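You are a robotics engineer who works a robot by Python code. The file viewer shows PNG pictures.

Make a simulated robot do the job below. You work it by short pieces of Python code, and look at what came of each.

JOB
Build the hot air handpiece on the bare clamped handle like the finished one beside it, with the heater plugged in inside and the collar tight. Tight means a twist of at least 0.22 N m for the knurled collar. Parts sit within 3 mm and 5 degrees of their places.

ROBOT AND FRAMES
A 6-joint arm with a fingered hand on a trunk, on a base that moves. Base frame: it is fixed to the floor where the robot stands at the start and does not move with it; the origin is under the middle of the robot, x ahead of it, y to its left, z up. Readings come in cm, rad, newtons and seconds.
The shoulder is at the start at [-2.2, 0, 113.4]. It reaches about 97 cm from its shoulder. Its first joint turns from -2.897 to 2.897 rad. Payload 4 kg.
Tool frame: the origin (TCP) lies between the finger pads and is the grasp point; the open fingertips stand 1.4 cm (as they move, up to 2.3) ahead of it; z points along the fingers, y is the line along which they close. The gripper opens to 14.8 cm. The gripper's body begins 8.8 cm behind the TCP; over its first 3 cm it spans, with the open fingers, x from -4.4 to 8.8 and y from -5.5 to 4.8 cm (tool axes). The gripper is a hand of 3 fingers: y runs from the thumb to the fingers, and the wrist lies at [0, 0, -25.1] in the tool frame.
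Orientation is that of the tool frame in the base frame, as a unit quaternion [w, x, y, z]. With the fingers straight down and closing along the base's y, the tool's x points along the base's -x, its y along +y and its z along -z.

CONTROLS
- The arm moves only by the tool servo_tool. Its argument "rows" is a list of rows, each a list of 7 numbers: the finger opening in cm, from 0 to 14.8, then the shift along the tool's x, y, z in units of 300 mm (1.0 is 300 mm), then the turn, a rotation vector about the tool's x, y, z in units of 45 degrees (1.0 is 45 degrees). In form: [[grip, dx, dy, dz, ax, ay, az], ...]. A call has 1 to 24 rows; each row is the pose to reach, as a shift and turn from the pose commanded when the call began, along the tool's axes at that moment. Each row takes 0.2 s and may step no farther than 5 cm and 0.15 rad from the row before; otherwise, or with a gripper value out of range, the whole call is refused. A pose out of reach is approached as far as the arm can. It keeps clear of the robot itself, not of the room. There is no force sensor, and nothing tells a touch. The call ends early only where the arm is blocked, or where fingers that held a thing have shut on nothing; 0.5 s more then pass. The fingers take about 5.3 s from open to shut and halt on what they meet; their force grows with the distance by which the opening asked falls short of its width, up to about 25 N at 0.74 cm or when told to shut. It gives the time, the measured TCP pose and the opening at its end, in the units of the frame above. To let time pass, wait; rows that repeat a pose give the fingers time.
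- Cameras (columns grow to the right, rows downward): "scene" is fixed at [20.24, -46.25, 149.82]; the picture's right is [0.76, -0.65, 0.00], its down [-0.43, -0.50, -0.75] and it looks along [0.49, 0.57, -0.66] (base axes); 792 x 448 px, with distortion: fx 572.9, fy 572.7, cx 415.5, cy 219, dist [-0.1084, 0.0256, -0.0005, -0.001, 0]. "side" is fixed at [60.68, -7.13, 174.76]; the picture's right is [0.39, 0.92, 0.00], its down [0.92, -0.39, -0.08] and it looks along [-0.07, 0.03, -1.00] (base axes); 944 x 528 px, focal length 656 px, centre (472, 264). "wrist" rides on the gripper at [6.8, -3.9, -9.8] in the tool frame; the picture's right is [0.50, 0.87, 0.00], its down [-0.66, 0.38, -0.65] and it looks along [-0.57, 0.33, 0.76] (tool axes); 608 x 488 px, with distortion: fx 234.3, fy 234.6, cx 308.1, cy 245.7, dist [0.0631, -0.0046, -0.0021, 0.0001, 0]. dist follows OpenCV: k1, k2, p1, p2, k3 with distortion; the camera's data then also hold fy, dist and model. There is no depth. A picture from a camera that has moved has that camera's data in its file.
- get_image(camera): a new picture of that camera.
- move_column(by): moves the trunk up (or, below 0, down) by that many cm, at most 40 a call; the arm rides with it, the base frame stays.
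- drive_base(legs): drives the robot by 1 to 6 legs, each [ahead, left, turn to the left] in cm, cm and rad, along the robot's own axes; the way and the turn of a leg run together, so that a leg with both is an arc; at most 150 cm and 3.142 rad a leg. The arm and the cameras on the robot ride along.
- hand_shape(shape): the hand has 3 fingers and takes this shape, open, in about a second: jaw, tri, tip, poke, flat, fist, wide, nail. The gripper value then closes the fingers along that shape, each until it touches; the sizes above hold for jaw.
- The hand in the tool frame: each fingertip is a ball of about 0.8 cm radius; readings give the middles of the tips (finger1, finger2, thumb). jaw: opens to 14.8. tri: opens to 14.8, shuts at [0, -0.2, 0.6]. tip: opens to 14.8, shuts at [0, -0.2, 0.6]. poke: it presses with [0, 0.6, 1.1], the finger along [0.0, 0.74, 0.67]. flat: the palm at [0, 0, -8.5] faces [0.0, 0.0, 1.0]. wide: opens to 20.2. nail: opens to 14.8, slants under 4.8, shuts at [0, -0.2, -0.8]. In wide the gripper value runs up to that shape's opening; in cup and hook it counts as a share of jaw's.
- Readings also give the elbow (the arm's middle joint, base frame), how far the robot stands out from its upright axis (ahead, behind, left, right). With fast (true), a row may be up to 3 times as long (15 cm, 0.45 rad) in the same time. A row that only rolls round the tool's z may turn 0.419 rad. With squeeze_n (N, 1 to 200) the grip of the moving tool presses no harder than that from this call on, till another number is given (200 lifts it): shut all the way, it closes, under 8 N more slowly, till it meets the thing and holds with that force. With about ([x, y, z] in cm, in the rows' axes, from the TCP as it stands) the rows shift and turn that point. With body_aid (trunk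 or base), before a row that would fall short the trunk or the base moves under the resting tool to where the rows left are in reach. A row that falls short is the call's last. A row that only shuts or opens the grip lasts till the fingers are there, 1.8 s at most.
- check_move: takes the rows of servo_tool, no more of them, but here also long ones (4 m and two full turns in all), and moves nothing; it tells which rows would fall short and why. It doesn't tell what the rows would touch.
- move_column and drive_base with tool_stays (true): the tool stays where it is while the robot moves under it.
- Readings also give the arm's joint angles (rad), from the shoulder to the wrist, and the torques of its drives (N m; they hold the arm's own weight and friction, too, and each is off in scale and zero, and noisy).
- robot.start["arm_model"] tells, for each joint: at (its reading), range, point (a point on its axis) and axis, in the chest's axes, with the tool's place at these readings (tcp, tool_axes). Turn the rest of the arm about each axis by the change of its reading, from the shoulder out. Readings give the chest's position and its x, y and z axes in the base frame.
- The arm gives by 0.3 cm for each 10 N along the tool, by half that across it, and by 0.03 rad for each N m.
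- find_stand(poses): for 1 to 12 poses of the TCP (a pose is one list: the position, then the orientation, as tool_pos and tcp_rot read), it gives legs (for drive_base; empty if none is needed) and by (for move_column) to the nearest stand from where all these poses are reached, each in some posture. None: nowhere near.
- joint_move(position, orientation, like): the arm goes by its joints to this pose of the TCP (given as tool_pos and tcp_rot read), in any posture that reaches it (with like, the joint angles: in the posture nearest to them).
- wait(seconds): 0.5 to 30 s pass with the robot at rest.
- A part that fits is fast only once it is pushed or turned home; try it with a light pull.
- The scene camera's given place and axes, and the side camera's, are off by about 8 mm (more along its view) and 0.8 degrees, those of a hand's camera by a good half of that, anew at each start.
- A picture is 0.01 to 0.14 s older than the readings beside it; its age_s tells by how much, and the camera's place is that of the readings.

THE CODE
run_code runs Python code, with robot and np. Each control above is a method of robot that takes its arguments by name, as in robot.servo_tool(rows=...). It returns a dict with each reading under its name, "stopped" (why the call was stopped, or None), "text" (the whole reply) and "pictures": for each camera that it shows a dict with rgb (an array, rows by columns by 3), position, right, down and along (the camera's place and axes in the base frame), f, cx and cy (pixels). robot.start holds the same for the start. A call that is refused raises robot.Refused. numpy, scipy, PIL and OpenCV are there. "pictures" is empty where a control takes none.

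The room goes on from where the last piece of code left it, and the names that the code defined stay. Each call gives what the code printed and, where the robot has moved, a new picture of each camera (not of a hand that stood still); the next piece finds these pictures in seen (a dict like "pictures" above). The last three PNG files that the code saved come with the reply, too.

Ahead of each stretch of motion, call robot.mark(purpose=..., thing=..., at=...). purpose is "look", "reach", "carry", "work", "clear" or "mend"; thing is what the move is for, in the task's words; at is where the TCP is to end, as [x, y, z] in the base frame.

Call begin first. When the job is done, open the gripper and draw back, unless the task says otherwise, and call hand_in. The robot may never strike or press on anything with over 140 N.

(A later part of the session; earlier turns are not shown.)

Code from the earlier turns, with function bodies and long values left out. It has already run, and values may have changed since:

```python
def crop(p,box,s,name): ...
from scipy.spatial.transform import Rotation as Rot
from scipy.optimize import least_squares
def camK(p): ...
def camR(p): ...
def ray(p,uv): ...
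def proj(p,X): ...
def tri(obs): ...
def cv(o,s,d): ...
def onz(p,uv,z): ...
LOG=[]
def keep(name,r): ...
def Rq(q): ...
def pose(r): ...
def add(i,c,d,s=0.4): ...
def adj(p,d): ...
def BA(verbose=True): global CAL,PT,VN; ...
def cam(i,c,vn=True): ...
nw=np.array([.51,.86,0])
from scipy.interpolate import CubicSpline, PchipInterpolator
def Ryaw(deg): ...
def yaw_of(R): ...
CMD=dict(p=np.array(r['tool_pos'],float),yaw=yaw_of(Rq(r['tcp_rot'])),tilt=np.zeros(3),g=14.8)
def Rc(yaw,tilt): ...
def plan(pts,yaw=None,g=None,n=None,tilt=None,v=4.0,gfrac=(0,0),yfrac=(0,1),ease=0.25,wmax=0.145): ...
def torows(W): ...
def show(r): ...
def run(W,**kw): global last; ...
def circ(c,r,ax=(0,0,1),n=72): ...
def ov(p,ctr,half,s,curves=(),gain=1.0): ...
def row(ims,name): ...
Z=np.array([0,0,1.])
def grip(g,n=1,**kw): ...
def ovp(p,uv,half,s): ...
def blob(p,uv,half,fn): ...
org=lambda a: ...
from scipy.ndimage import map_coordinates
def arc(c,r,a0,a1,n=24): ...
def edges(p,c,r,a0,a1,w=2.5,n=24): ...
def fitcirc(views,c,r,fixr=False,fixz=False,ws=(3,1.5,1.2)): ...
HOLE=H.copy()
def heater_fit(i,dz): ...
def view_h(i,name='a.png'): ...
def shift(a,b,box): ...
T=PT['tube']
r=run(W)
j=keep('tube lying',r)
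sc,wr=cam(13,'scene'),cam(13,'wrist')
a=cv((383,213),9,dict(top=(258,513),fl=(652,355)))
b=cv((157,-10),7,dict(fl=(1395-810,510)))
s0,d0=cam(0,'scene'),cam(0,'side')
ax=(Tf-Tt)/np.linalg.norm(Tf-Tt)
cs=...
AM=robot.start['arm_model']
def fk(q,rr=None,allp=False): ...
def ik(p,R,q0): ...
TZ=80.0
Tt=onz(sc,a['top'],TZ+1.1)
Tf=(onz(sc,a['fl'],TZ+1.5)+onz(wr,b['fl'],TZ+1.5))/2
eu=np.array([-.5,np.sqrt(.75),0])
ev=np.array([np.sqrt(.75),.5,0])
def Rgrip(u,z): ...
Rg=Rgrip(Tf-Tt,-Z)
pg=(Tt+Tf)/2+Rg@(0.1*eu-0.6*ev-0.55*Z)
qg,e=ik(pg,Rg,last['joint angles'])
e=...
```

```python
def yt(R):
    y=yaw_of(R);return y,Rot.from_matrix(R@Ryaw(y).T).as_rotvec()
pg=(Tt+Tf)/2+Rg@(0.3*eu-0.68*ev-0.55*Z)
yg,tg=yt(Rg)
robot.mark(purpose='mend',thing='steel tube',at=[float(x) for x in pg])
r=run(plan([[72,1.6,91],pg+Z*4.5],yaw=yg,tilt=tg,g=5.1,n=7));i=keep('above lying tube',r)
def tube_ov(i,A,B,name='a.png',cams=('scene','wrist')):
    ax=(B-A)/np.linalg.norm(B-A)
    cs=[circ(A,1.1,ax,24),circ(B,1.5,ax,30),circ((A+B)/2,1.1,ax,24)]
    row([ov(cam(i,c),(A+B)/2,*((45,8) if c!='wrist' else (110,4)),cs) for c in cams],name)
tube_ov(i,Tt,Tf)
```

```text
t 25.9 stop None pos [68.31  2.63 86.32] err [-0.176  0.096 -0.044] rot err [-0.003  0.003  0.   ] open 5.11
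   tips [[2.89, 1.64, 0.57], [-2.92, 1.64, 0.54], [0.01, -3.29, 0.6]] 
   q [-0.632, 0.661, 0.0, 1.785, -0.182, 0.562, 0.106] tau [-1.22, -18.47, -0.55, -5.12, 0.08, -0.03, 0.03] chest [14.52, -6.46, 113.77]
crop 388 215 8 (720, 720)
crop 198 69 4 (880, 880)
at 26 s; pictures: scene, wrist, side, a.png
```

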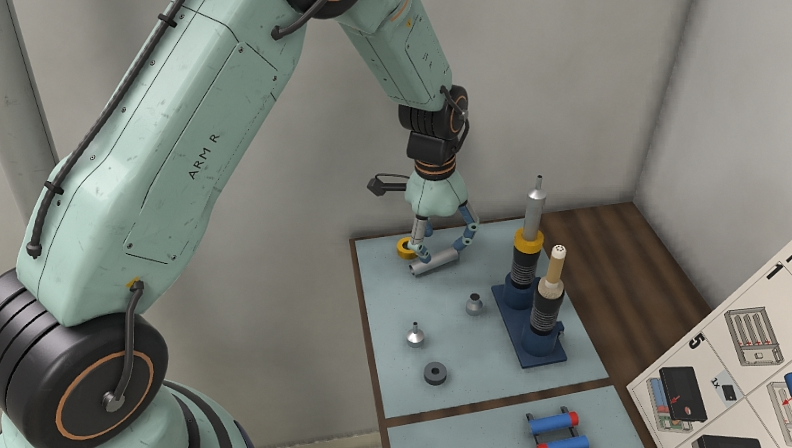

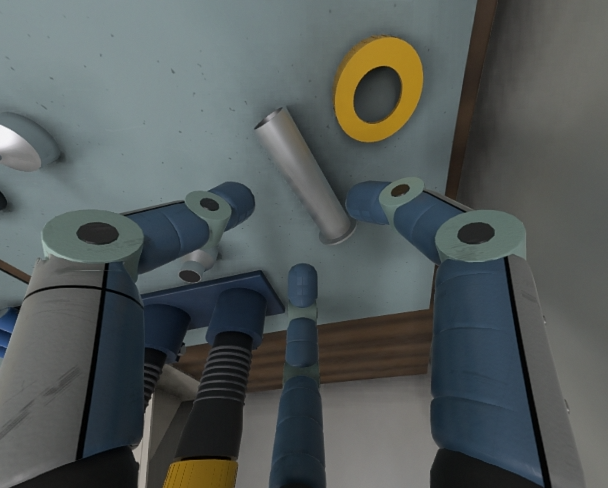

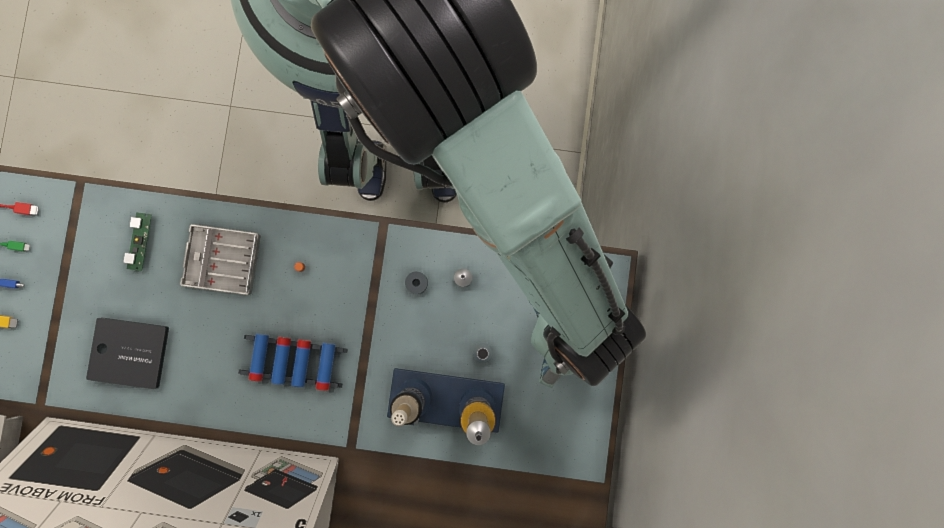

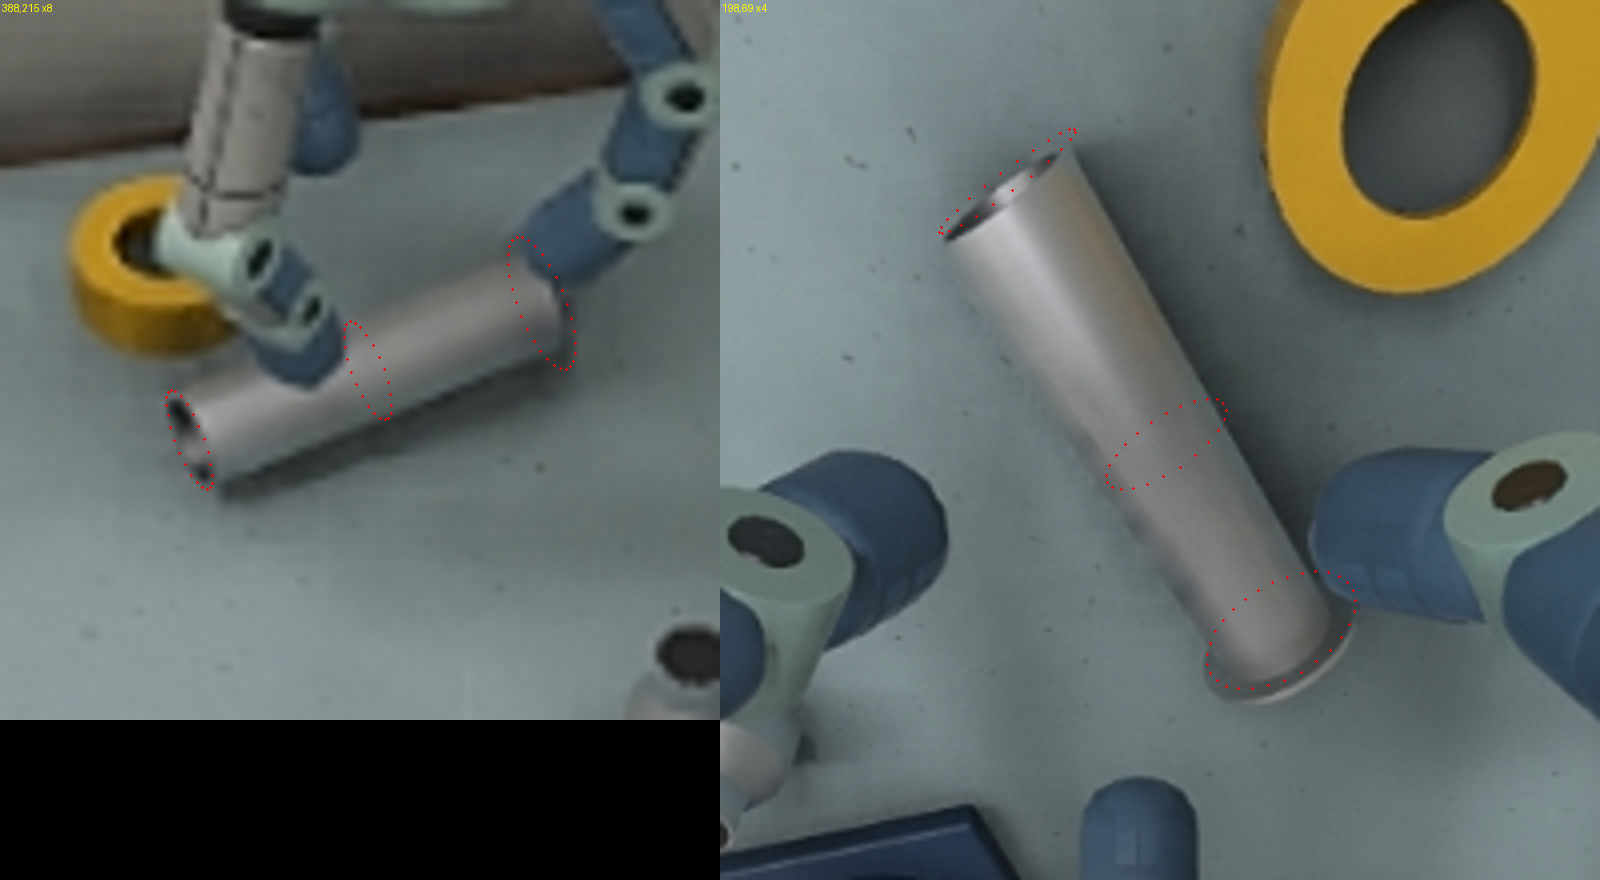

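```python
r=run(plan([pg+[0,0,.03]],n=5));i=keep('at lying tube',r)
tube_ov(i,Tt,Tf)
```

```text
t 27.2 stop None pos [68.48  2.45 81.93] err [-0.006 -0.084  0.036] rot err [-0.005  0.004 -0.002] open 5.11
   tips [[2.89, 1.64, 0.57], [-2.92, 1.64, 0.54], [0.01, -3.29, 0.6]] 
   q [-0.625, 0.757, 0.0, 1.765, -0.204, 0.49, 0.127] tau [-1.38, -20.32, -0.55, -4.04, -0.1, -0.16, 0.06] chest [14.53, -6.45, 113.77]
crop 388 215 8 (720, 720)
crop 199 112 4 (880, 880)
at 27 s; pictures: scene, wrist, side, a.png
```

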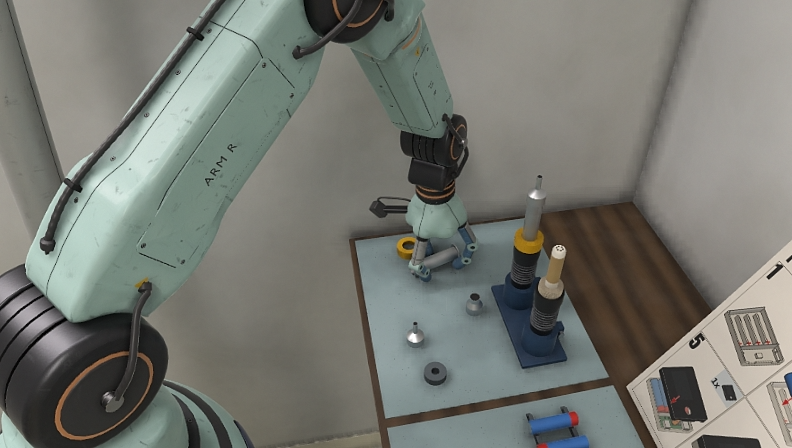

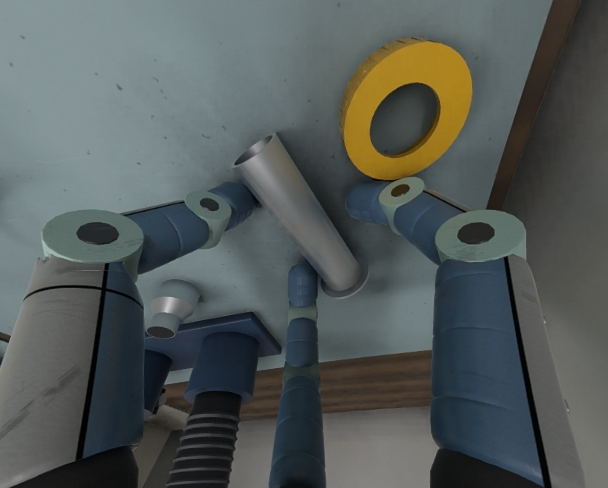

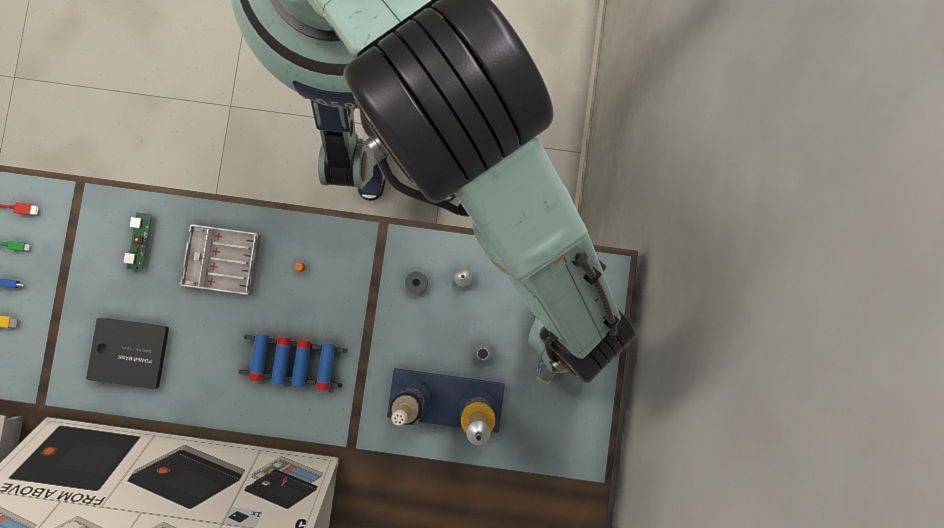

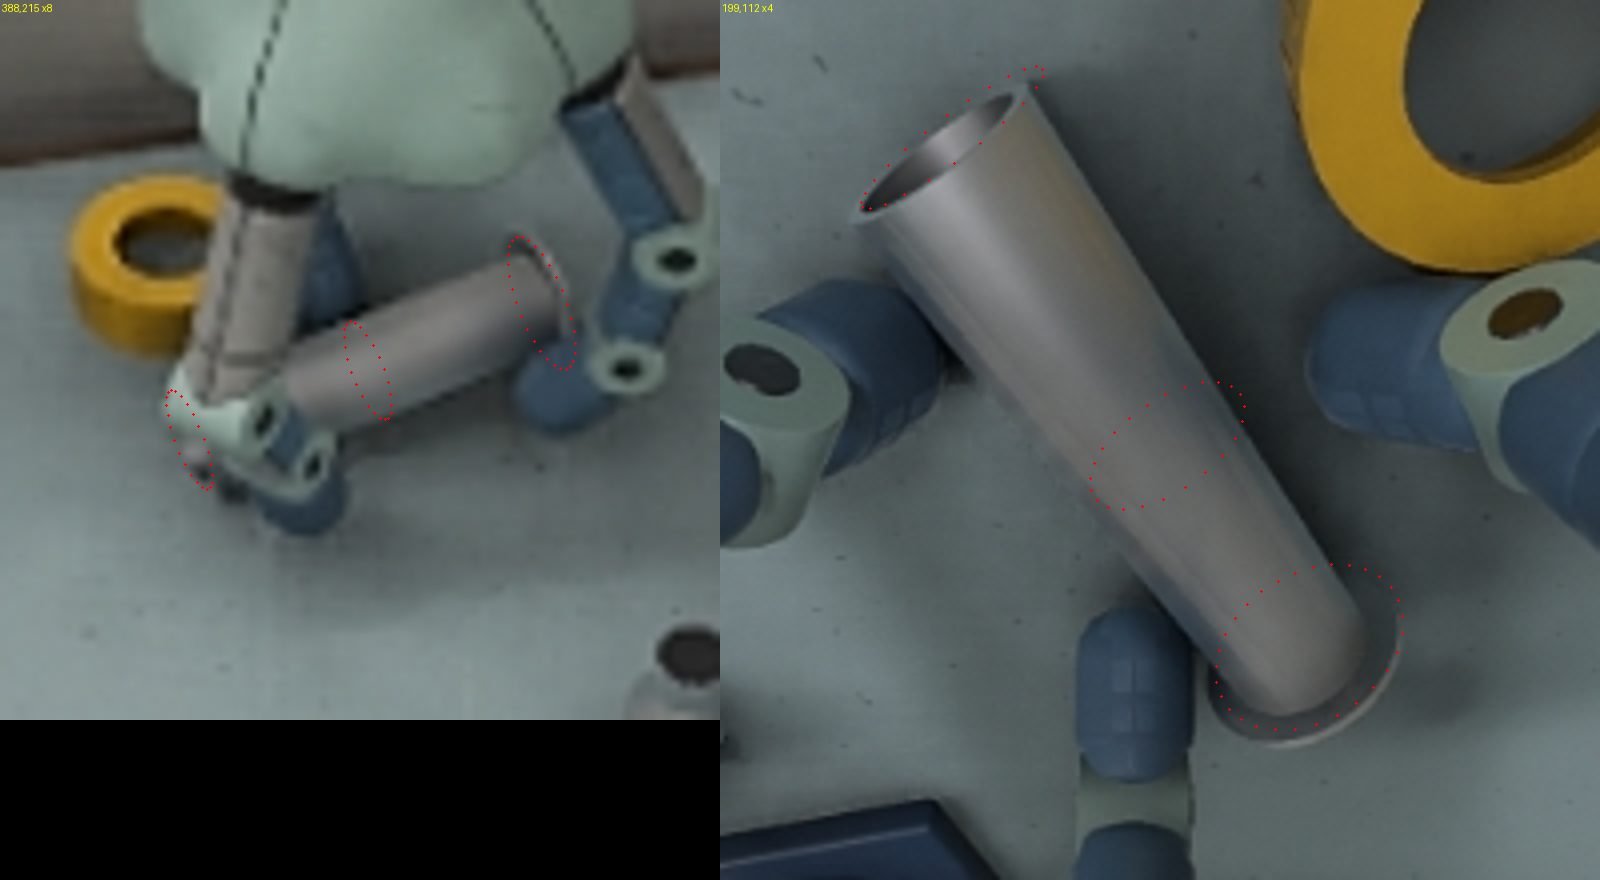

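```python
r=grip(0,squeeze_n=12);i=keep('tube gripped',r)
tube_ov(i,Tt,Tf)
print([(np.array(f)@eu,np.array(f)@ev) for f in r['fingertips']])
```

```text
t 29.9 stop None pos [68.47  2.45 81.95] err [-0.016 -0.084  0.056] rot err [-0.001  0.002  0.   ] open 1.8
   tips [[2.09, 1.06, 0.56], [-0.71, -0.1, 0.32], [0.01, -1.09, 0.32]] 
   q [-0.625, 0.756, 0.0, 1.765, -0.204, 0.489, 0.127] tau [-1.24, -19.74, -0.32, -4.62, -0.02, -0.08, -0.01] chest [14.52, -6.45, 113.77]
crop 388 215 8 (720, 720)
crop 200 112 4 (880, 880)
[(np.float64(-0.12701307198849496), np.float64(2.3399930939094764)), (np.float64(0.26839745962155614), np.float64(-0.6648780366869514)), (np.float64(-0.9489676901250381), np.float64(-0.5363397459621556))]
at 30 s; pictures: scene, wrist, side, a.png
```

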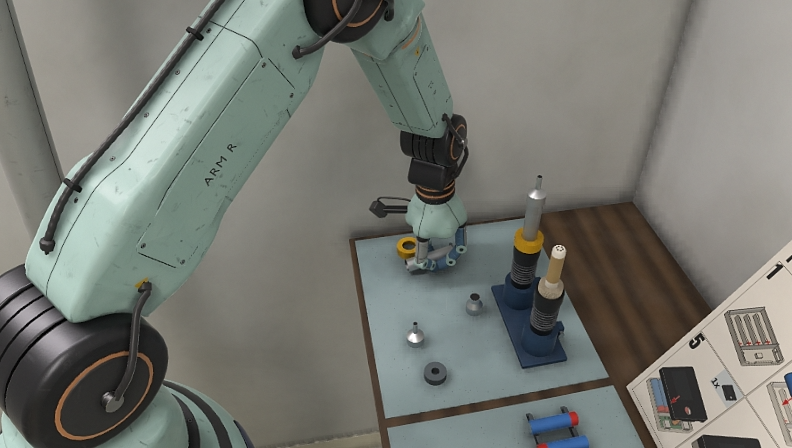

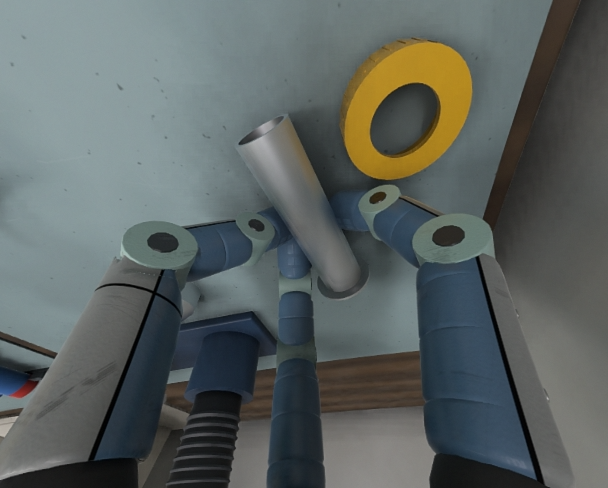

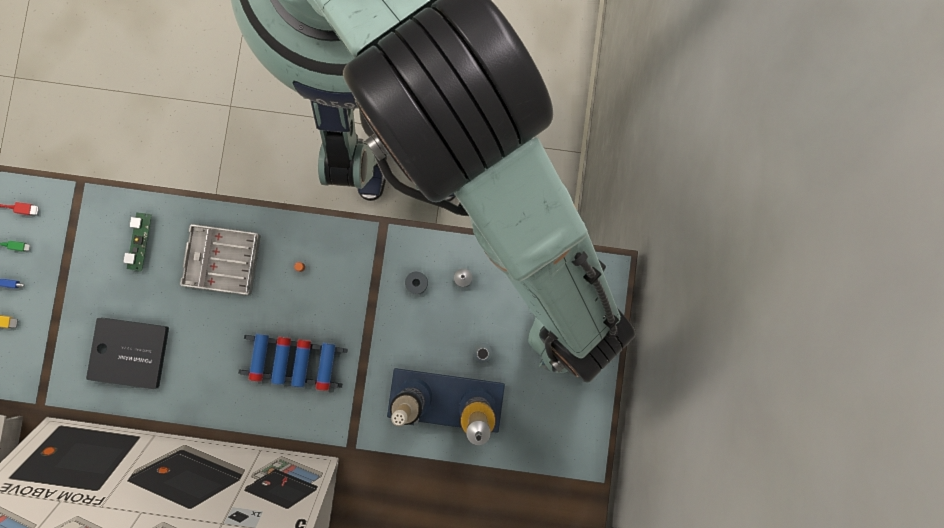

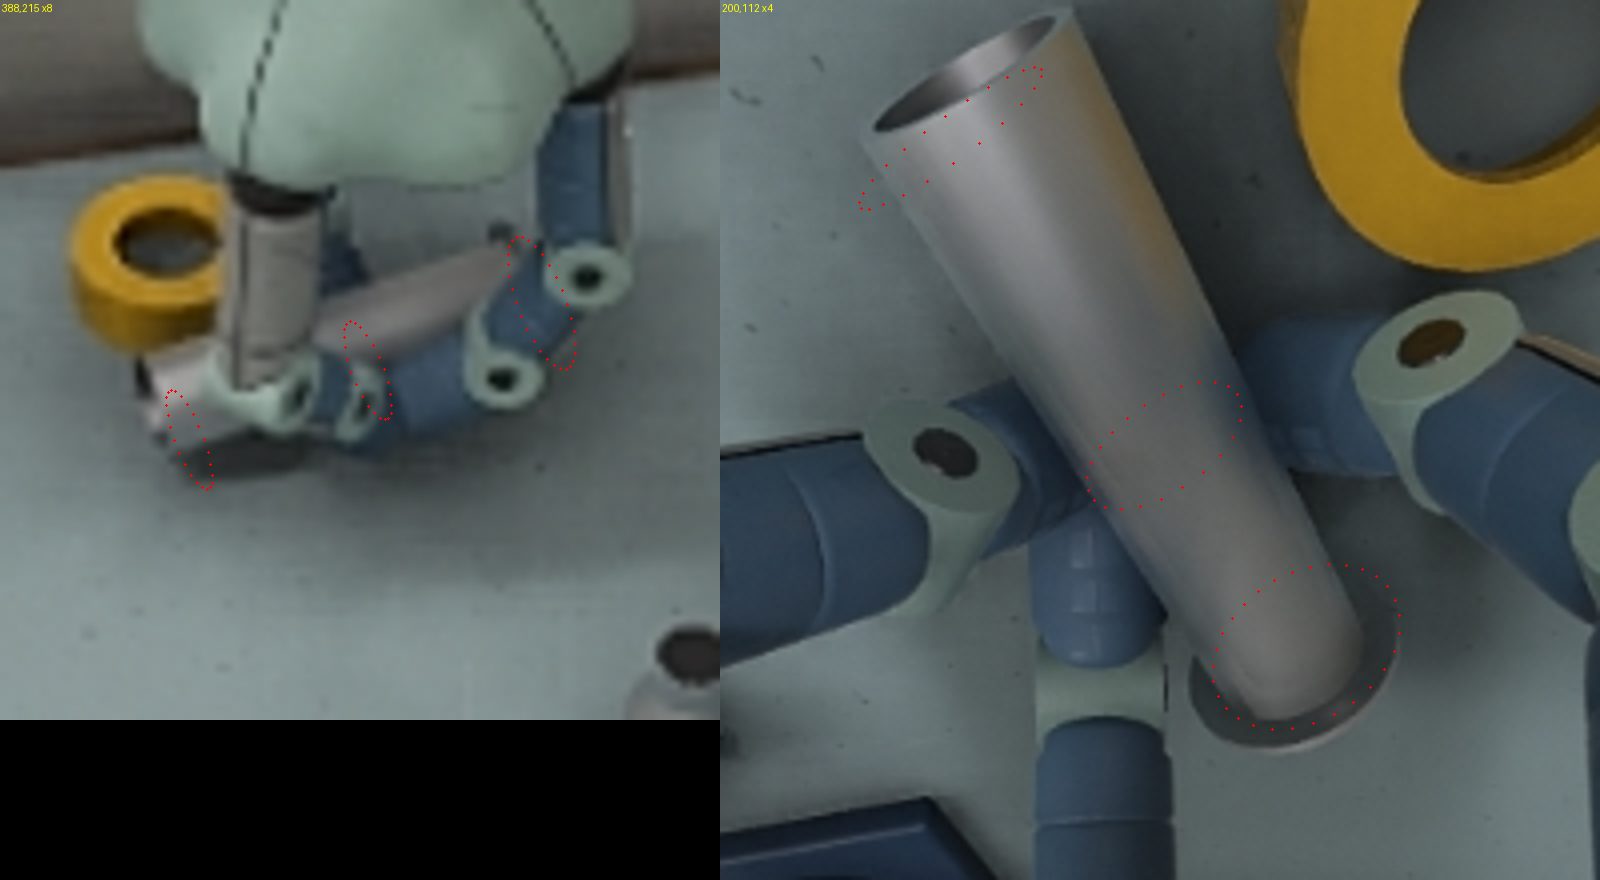

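```python
r=run(plan([CMD['p']+[-.3,-.3,8]],n=7));i=keep('tube lifted',r)
print(shift(LOG[i-1]['pics']['wrist'],LOG[i]['pics']['wrist'],(236,112,296,160)))
def find_edges(p,X,Tn,w):
    u=proj(p,X);tg=proj(p,X+Tn*.01)-u;tg/=np.linalg.norm(tg,axis=1)[:,None];nn=np.c_[tg[:,1],-tg[:,0]]
    s=np.arange(-w-1,w+1.01,.1);im=p['rgb'].astype(float);Q=u[:,None]+s[None,:,None]*nn[:,None]
    V=np.stack([map_coordinates(im[...,k],[Q[...,1],Q[...,0]],order=3) for k in range(3)],-1)
    g=np.linalg.norm(V[:,10:]-V[:,:-10],axis=2)[:,5:-5];k=g.argmax(1)+10
    return Q[np.arange(len(k)),k],nn,g.max(1)
TL,TR,TI,FR=8.5,1.1,.93,1.5
def tube_pts(p,B,ax,dims=None):
    # B flange bottom centre, ax unit from flange to the open end
    L,ro,ri,fr=dims or (TL,TR,TI,FR)
    d=p['position']-B;dp=d-ax*(d@ax);D=np.linalg.norm(dp);e1=dp/D;e2=np.cross(ax,e1);X=[];Tn=[]
    for sg in (1,-1):
        o=ro*(e1*ro/D+sg*e2*np.sqrt(1-(ro/D)**2))
        for t in np.linspace(.5,L-.3,20): X.append(B+ax*t+o);Tn.append(ax)
    def ring(h,rr,A):
        for a in np.radians(A): X.append(B+ax*h+rr*(e1*np.cos(a)+e2*np.sin(a)));Tn.append(-e1*np.sin(a)+e2*np.cos(a))
    ring(L,ri,np.arange(0,360,15));ring(0,fr,np.linspace(-80,80,14));ring(.2,fr,[-115,-105,-95,95,105,115])
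    return np.array(X),np.array(Tn)
def fit_tube(ps,B,ax,ws=(6,4,2.5,1.5),freedims=False):
    B=np.array(B,float);ax=np.array(ax,float);ax/=np.linalg.norm(ax);dims=np.array([TL,TR,TI,FR])
    for w in ws:
        E=[find_edges(p,*tube_pts(p,B,ax,tuple(dims)),w) for p in ps]
        u=np.cross(ax,[.3,.9,.1]);u/=np.linalg.norm(u);v=np.cross(ax,u)
        def un(x):
            a=ax+x[3]*u+x[4]*v;return B+x[:3],a/np.linalg.norm(a),tuple(dims+(x[5:9] if freedims else 0))
        def f(x): return np.concatenate([((proj(p,tube_pts(p,*un(x))[0])-e)*n).sum(1)*np.minimum(1,g/15) for p,(e,n,g) in zip(ps,E)])
        s=least_squares(f,np.zeros(9 if freedims else 5),loss='cauchy',f_scale=max(.3,w/6));B,ax,dims=un(s.x);dims=np.array(dims)
    print('tube',B,ax,dims,'med',np.median(np.abs(s.fun)).round(2));return B,ax
print(fit_tube([cam(15,'wrist'),cam(13,'scene'),cam(14,'wrist')],Tf,Tt-Tf,freedims=True))
wr=cam(i,'wrist');t,R=pose(r)
A=onz(wr,(264,129),t[2]-.2);B=onz(wr,(342,277),t[2]-.2)
B,ax=fit_tube([wr],B,A-B);print(R.T@(B-t),R.T@ax)
B2,ax2=fit_tube([wr,cam(i,'scene')],B,ax,ws=(2.5,1.5,1.5));print(R.T@(B2-t),R.T@ax2)
row([ov(p,B+4*ax,hs,s,[tube_pts(p,B,ax)[0]]) for p,hs,s in ((cam(i,'scene'),45,8),(wr,110,4))],'a.png')
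```

```text
t 31.7 stop None pos [68.18  2.18 89.9 ] err [-0.006 -0.054  0.006] rot err [-0.003 -0.     0.   ] open 1.8
   tips [[2.09, 1.06, 0.56], [-0.54, -0.04, 0.39], [0.01, -1.09, 0.32]] 
   q [-0.632, 0.586, 0.0, 1.794, -0.164, 0.627, 0.086] tau [-1.06, -17.82, -0.56, -5.53, 0.06, 0.02, 0.05] chest [14.52, -6.45, 113.77]
(array([-3.256,  2.287]), 0.737)
tube [72.394  2.059 81.76 ] [-0.963  0.262 -0.058] [8.339 1.079 0.909 1.474] med 0.21
(array([72.394,  2.059, 81.76 ]), array([-0.963,  0.262, -0.058]))
tube [72.14   1.874 89.954] [-0.944  0.326 -0.04 ] [8.5  1.1  0.93 1.5 ] med 0.17
[-1.279  3.759  0.133] [ 0.551 -0.834 -0.009]
tube [72.143  1.869 89.949] [-0.944  0.326 -0.042] [8.5  1.1  0.93 1.5 ] med 0.51
[-1.284  3.76   0.139] [ 0.551 -0.835 -0.007]
crop 389 178 8 (720, 720)
crop 204 117 4 (880, 880)
at 32 s; pictures: scene, wrist, side, a.png
```

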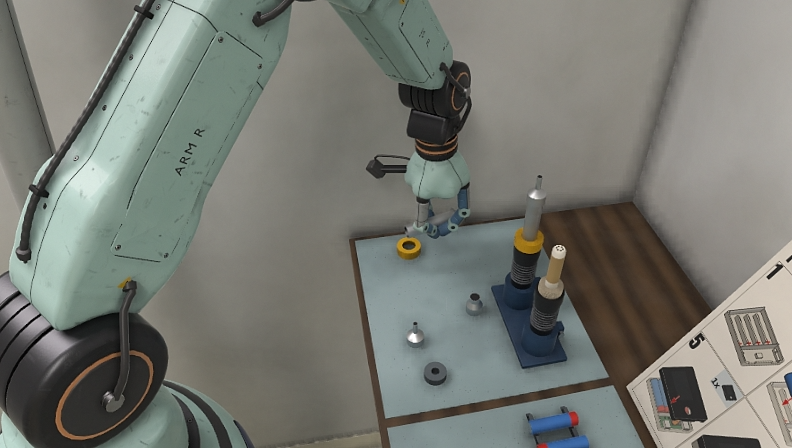

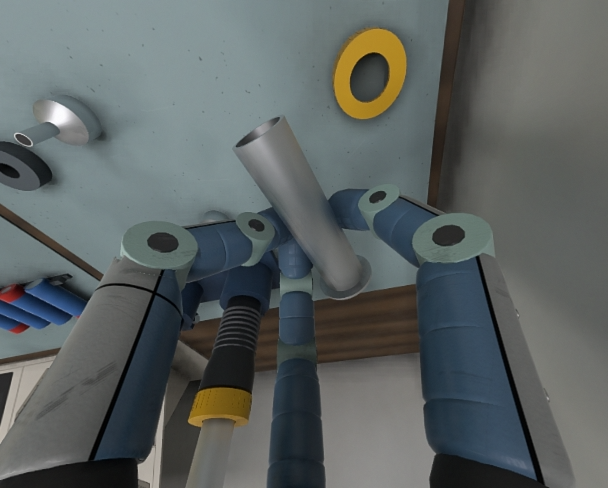

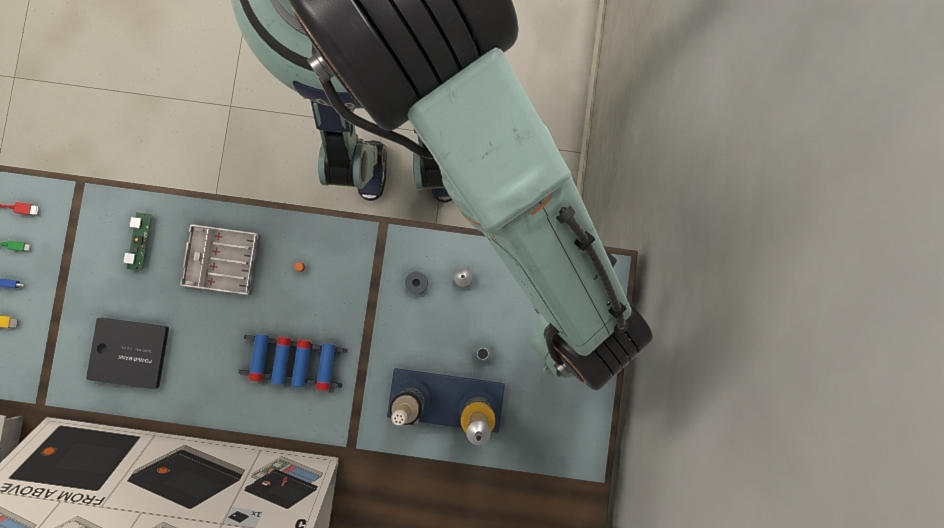

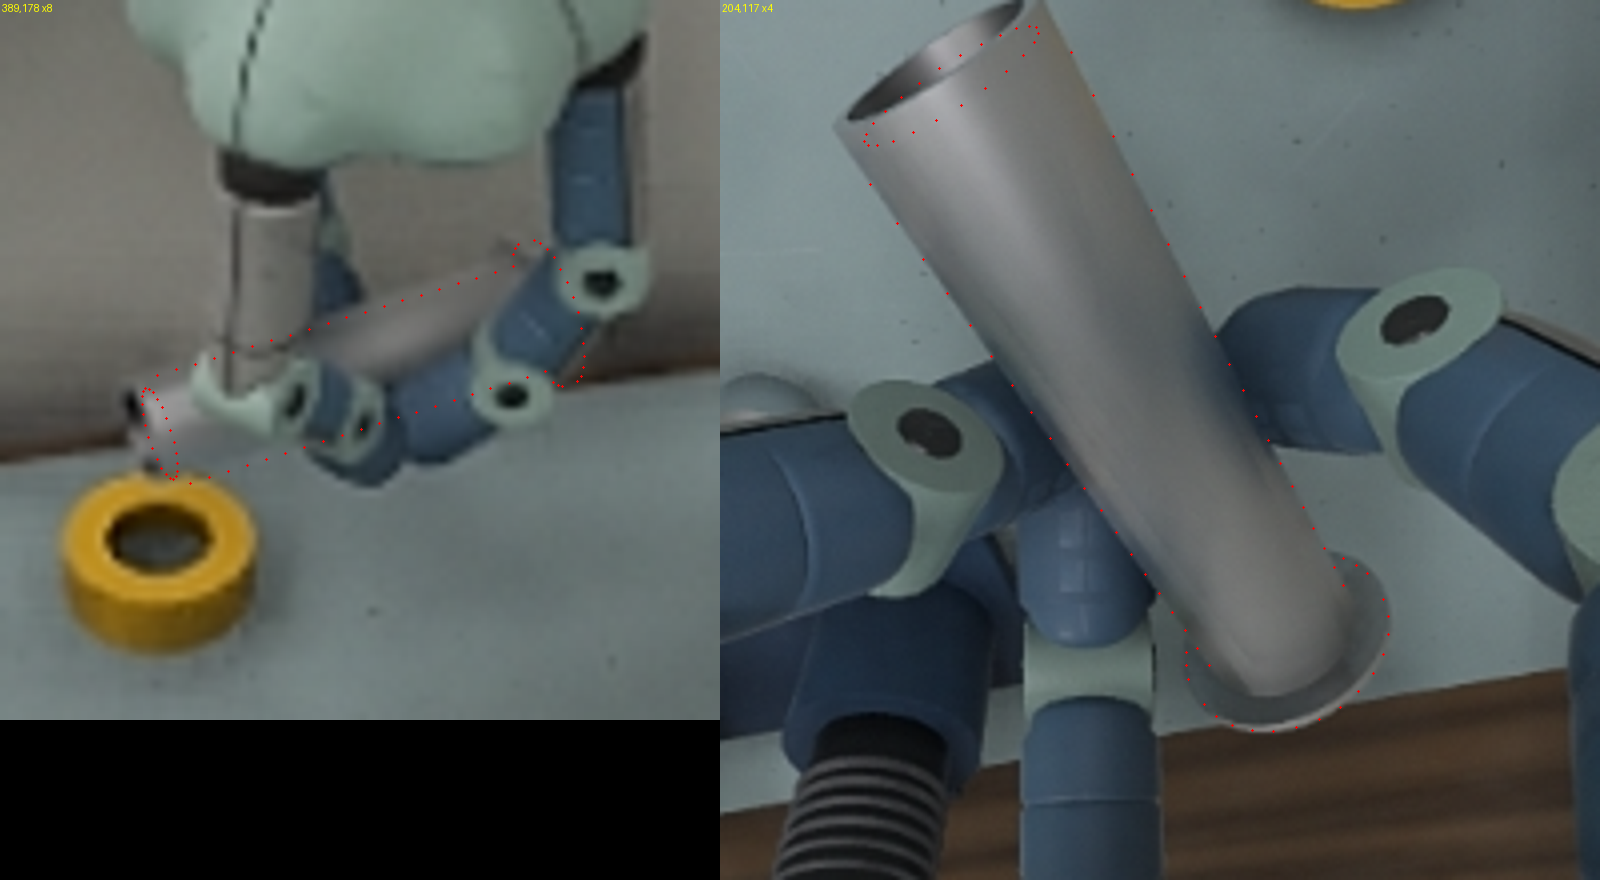

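```python
TL,TR,TI,FR=8.36,1.085,.915,1.48
wr=cam(17,'wrist');sc=cam(17,'scene');t,R=pose(LOG[17]['r'])
A,e=tri([(wr,cv((204,117),4,dict(a=(216,60)))['a']),(sc,cv((389,178),8,dict(a=(143,428)))['a'])]);print(A,e)
o,v=ray(wr,(343,276));k=least_squares(lambda k:np.linalg.norm(o+k*v-A)-TL,[15]).x;B=o+k*v
B,ax=fit_tube([wr],B,A-B,ws=(3,2,1.5,1.5));print(R.T@(B-t),R.T@ax)
B2,ax2=fit_tube([wr,sc],B,ax,ws=(2.5,1.5,1.5));print(R.T@(B2-t),R.T@ax2)
row([ov(p,B+4.5*ax,hs,s,[tube_pts(p,B,ax)[0]]) for p,hs,s in ((sc,45,8),(wr,110,4))],'a.png')
Bt,axt=R.T@(B-t),R.T@ax
def Rplace(axt,phi):
    z=Z-axt*(Z@axt);z/=np.linalg.norm(z);h=np.array([np.cos(np.radians(phi)),np.sin(np.radians(phi)),0])
    return np.c_[Z,h,np.cross(Z,h)]@np.c_[axt,z,np.cross(axt,z)].T
Rp=Rplace(axt,45);pp=np.r_[HOLE[:2],102.3]-Rp@Bt;print(pp)
def planR(pts,R1,n,g=None,rfrac=(0,1),gfrac=(0,0),yaw=None,ease=.25):
    W=plan(pts,g=g,n=n,gfrac=gfrac,ease=ease);N=len(W);R0=Rc(CMD['yaw'],CMD['tilt']);rv=Rot.from_matrix(R1@R0.T).as_rotvec();out=[]
    t=np.linspace(0,1,401);w=np.clip(np.minimum(t,1-t)/.15,0,1)+1e-3;S=np.cumsum(w);S=(S-S[0])/(S[-1]-S[0])
    y=CMD['yaw'] if yaw is None else yaw
    for k,(p,_,_,gg) in enumerate(W):
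        s=np.interp(np.clip(((k+1)/N-rfrac[0])/(rfrac[1]-rfrac[0]),0,1),t,S)
        out.append((p,y,Rot.from_matrix(Rot.from_rotvec(rv*s).as_matrix()@R0@Ryaw(y).T).as_rotvec(),gg))
    return out
def hand_spheres(g):
    rt=g/2+.8;rk=min(5.0+.2*g,6.6);S=[]
    for a in np.radians([30,150,270]):
        e=np.array([np.cos(a),np.sin(a),0])
        for rr,z in ((rt,.6),((rt+rk)/2,-.9),(rk,-2.6),((rk+3.8)/2,-5.6),(3.8,-8.6)): S.append((e*rr+Z*z,1.05))
    S+=[(np.array([0,0,-z]),5.2) for z in (11.5,14)]+[(np.array([0,0,-z]),4.2) for z in (18,21)]+[(np.array([0,0,-25.1]),6),(np.array([7.1,-4.1,-10.2]),1.8)]
    return S
def segd(x,a,b):
    k=np.clip((x-a)@(b-a)/((b-a)@(b-a)),0,1);return np.linalg.norm(x-a-k*(b-a))
def clear(W,extra=(),htop=99.7,hr=.9,g=None):
    M=PT['mtip'][:2];out=[]
    for p,y,tl,gg in W:
        R=Rc(y,tl);S=[(p+R@c,r_) for c,r_ in hand_spheres(gg if g is None else g)+list(extra)]
        out.append([min(min(segd(c,np.r_[M,80],np.r_[M,102.3])-1.3,segd(c,np.r_[M,80],np.r_[M,105])-.35,segd(c,np.r_[M,80],np.r_[M,93.5])-2.3)-r_ for c,r_ in S),
          min(segd(c,np.r_[HOLE[:2],80],np.r_[HOLE[:2],htop])-hr-r_ for c,r_ in S),min(48.8-c@nw-r_ for c,r_ in S),min(c[2]-r_-80 for c,r_ in S)])
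    return np.c_[[w[0] for w in W],out]
W=planR([[66.5,0,97],[63,-7,104],[63,-16,107],pp],Rp,24,rfrac=(.05,.95))
print(clear(W,[(Bt+axt*k,1.4) for k in (0,2,4,6,8)],g=2).round(1));print(robot.check_move(rows=torows(W))['text'])
```

```text
[63.861  4.82  89.815] [array([-0.3, -0.7]), array([ 0.1, -0.1])]
tube [71.79   2.077 90.17 ] [-0.946  0.32  -0.055] [8.36  1.085 0.915 1.48 ] med 0.12
[-1.001  3.478 -0.102] [ 0.546 -0.838  0.007]
tube [71.793  2.097 90.232] [-0.946  0.318 -0.062] [8.36  1.085 0.915 1.48 ] med 0.32
[-0.985  3.49  -0.163] [ 0.544 -0.839  0.013]
crop 384 179 8 (720, 720)
crop 197 105 4 (880, 880)
[ 67.816 -18.452 105.761]
[[ 68.2   2.2  90.1   6.6  15.6   5.9   8.3]
 [ 68.1   2.1  90.6   6.5  15.5   6.    8.8]
 [ 67.9   2.   91.3   6.2  15.    6.3   9.6]
 [ 67.7   1.7  92.4   5.7  14.1   6.7  10.7]
 [ 67.4   1.3  93.8   5.2  13.    7.4  11.8]
 [ 67.    0.8  95.3   5.   11.9   8.4  13.2]
 [ 66.6   0.1  96.8   4.5  10.8   9.6  14.6]
 [ 66.   -0.8  98.3   4.2   9.8  11.   15.9]
 [ 65.2  -1.8  99.7   4.5   9.   12.8  17.2]
 [ 64.4  -3.  101.    5.3   8.3  14.8  18.4]
 [ 63.6  -4.4 102.2   5.7   7.8  16.7  19.3]
 [ 63.1  -5.8 103.3   5.5   7.6  18.2  19.8]
 [ 63.   -7.3 104.1   5.3   7.4  19.6  20.2]
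 [ 63.   -9.  105.    5.3   7.   21.2  20.5]
 [ 63.  -11.  105.7   5.7   5.8  23.   20.9]
 [ 63.  -12.9 106.4   6.5   4.9  25.   21.2]
 [ 63.  -14.7 106.8   7.4   4.3  26.8  21.3]
 [ 63.  -16.  107.    8.2   4.   28.2  21.3]
 [ 63.7 -17.  106.9   8.2   3.3  29.   21. ]
 [ 64.9 -17.6 106.6   7.6   2.2  28.9  20.7]
 [ 66.2 -18.  106.3   7.    1.2  28.7  20.4]
 [ 67.1 -18.3 106.    6.3   0.6  28.4  20. ]
 [ 67.6 -18.4 105.8   6.    0.4  28.3  19.7]
 [ 67.8 -18.5 105.8   5.9   0.3  28.2  19.6]]
every row is in reach
fingertips at the last pose, as now bent (base frame): [[69.8, -19.7, 106.0], [67.7, -17.8, 105.4], [67.6, -17.8, 106.7]]
at 32 s; pictures: scene, wrist, side, a.png
```

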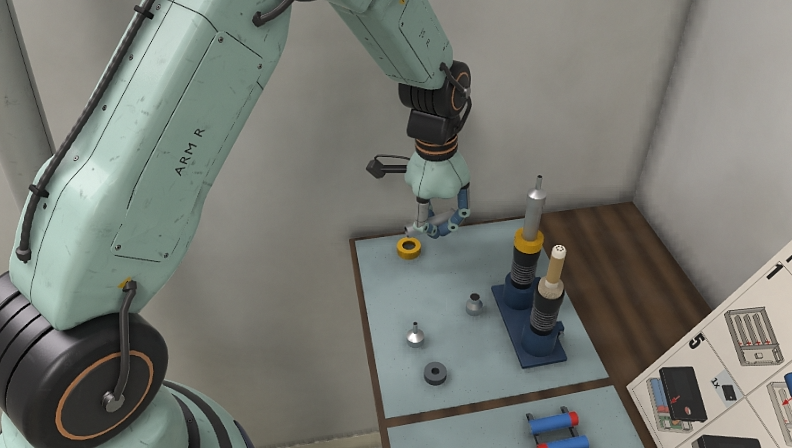

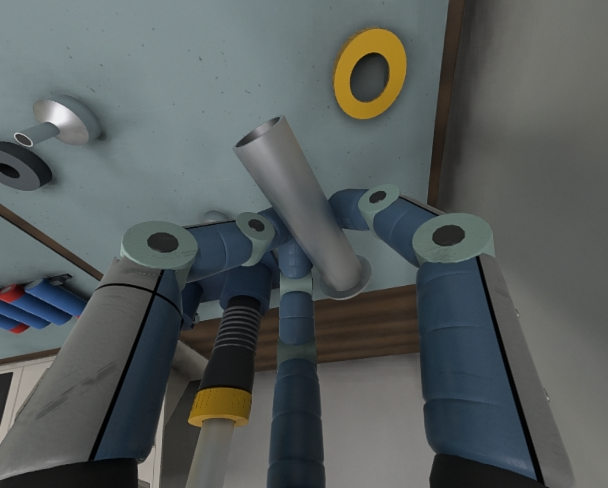

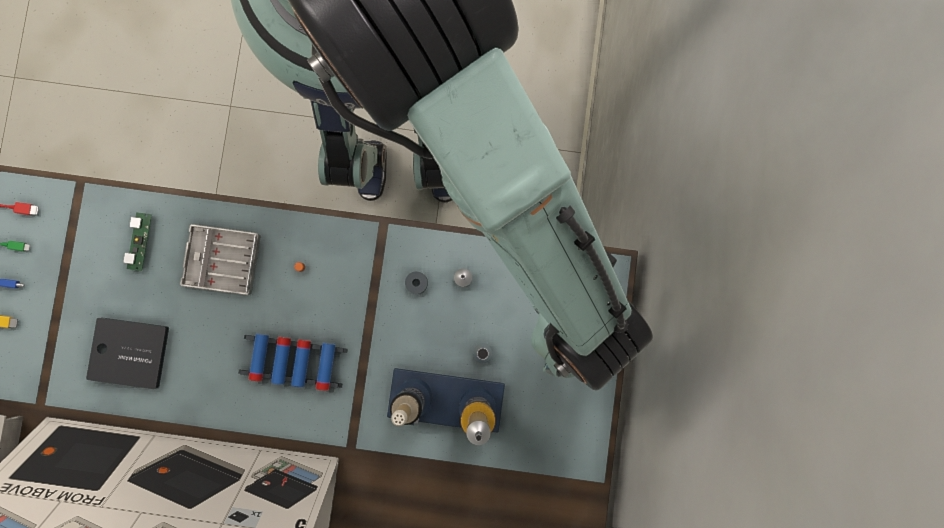

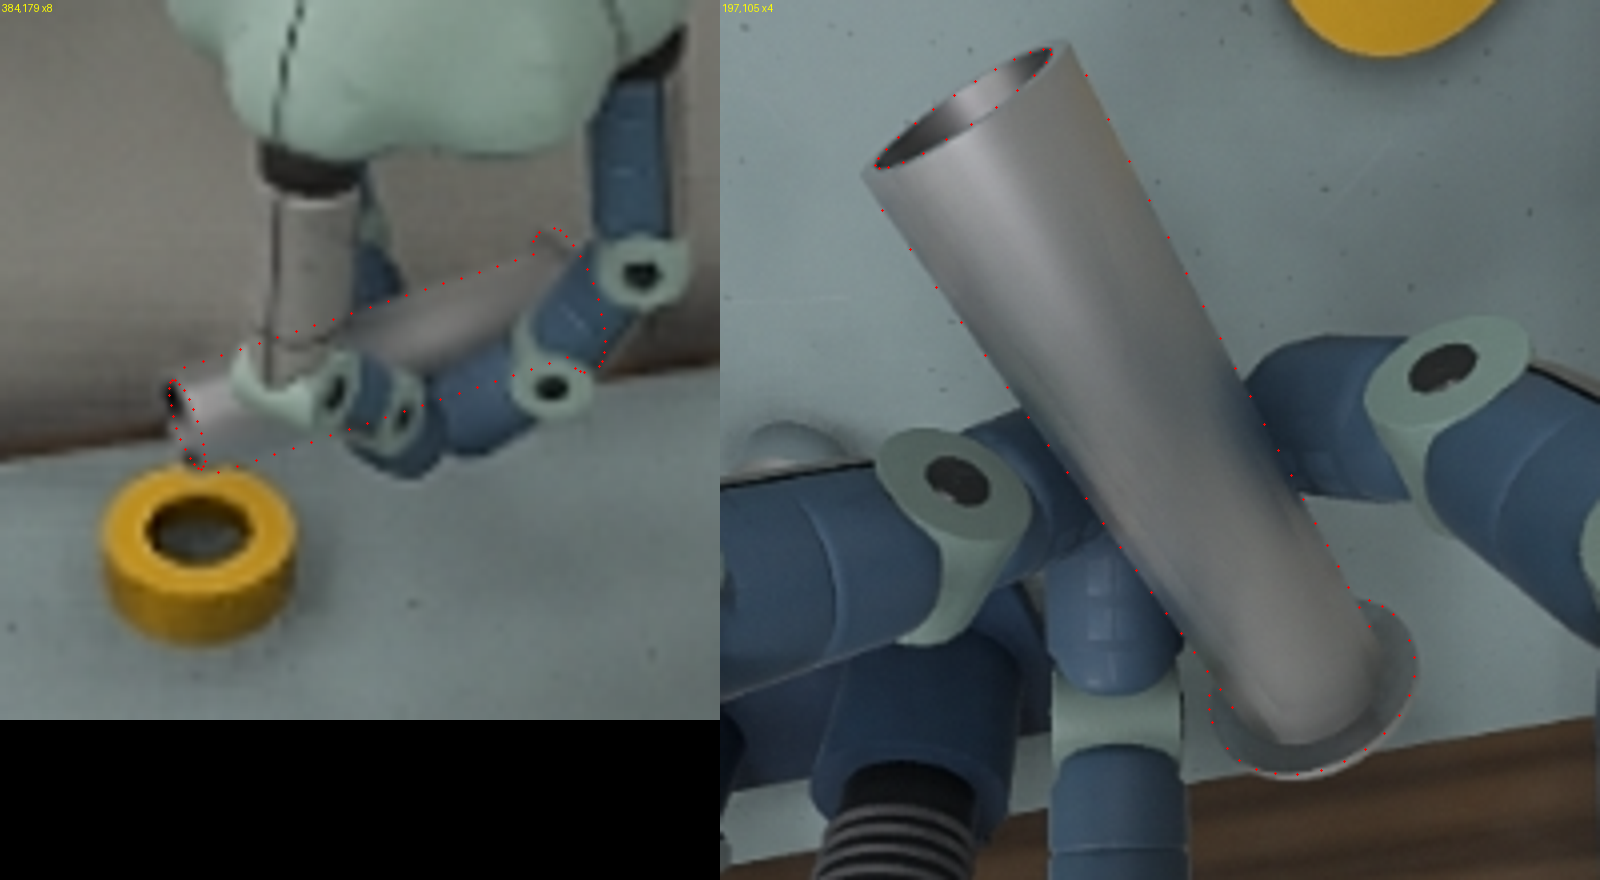

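```python
pp=np.r_[HOLE[:2],103.0]-Rp@Bt
W=planR([[66.3,0,97],[63.8,-6.5,104],[64.5,-14.5,107.5],pp],Rp,24,rfrac=(.05,.95))
c=clear(W,[(Bt+axt*k,1.4) for k in (0,2,4,6,8)],g=2);print(c[:,3:].min(0))
robot.mark(purpose='carry',thing='steel tube',at=[float(pp[0]),float(pp[1]),97.4])
r=run(W);i=keep('tube over heater',r)
t,R=pose(r);wr=cam(i,'wrist');sd=cam(i,'side')
B,ax=fit_tube([wr],t+R@Bt,R@axt,ws=(4,3,2,1.5));print(R.T@(B-t),R.T@ax)
HT=HOLE+Z*6.66
cs=[circ(HT,.6,n=24)]
row([ov(p,B+2.5*ax,hs,s,[tube_pts(p,B,ax)[0]]+cs) for p,hs,s in ((sd,35,9),(wr,120,4))],'a.png')
```

```text
[4.2   1.    5.909 8.329]
t 37.0 stop None pos [ 67.89 -18.35 106.44] err [ 0.074  0.102 -0.021] rot err [-0.001  0.002  0.001] open 1.79
   tips [[2.09, 1.25, 0.45], [-0.57, 0.14, 0.45], [0.01, -1.09, 0.32]] 
   q [0.29, 0.644, 0.0, 2.049, 1.656, 1.583, -0.246] tau [0.8, -18.28, -0.54, -3.42, 0.4, 0.95, 0.0] chest [14.52, -6.46, 113.77]
tube [ 68.757 -19.144 103.014] [-0.025 -0.003  1.   ] [8.36  1.085 0.915 1.48 ] med 0.21
[-0.885  3.512  0.035] [ 0.532 -0.846 -0.016]
crop 359 392 9 (630, 630)
crop 208 128 4 (960, 960)
at 37 s; pictures: scene, wrist, side, a.png
```

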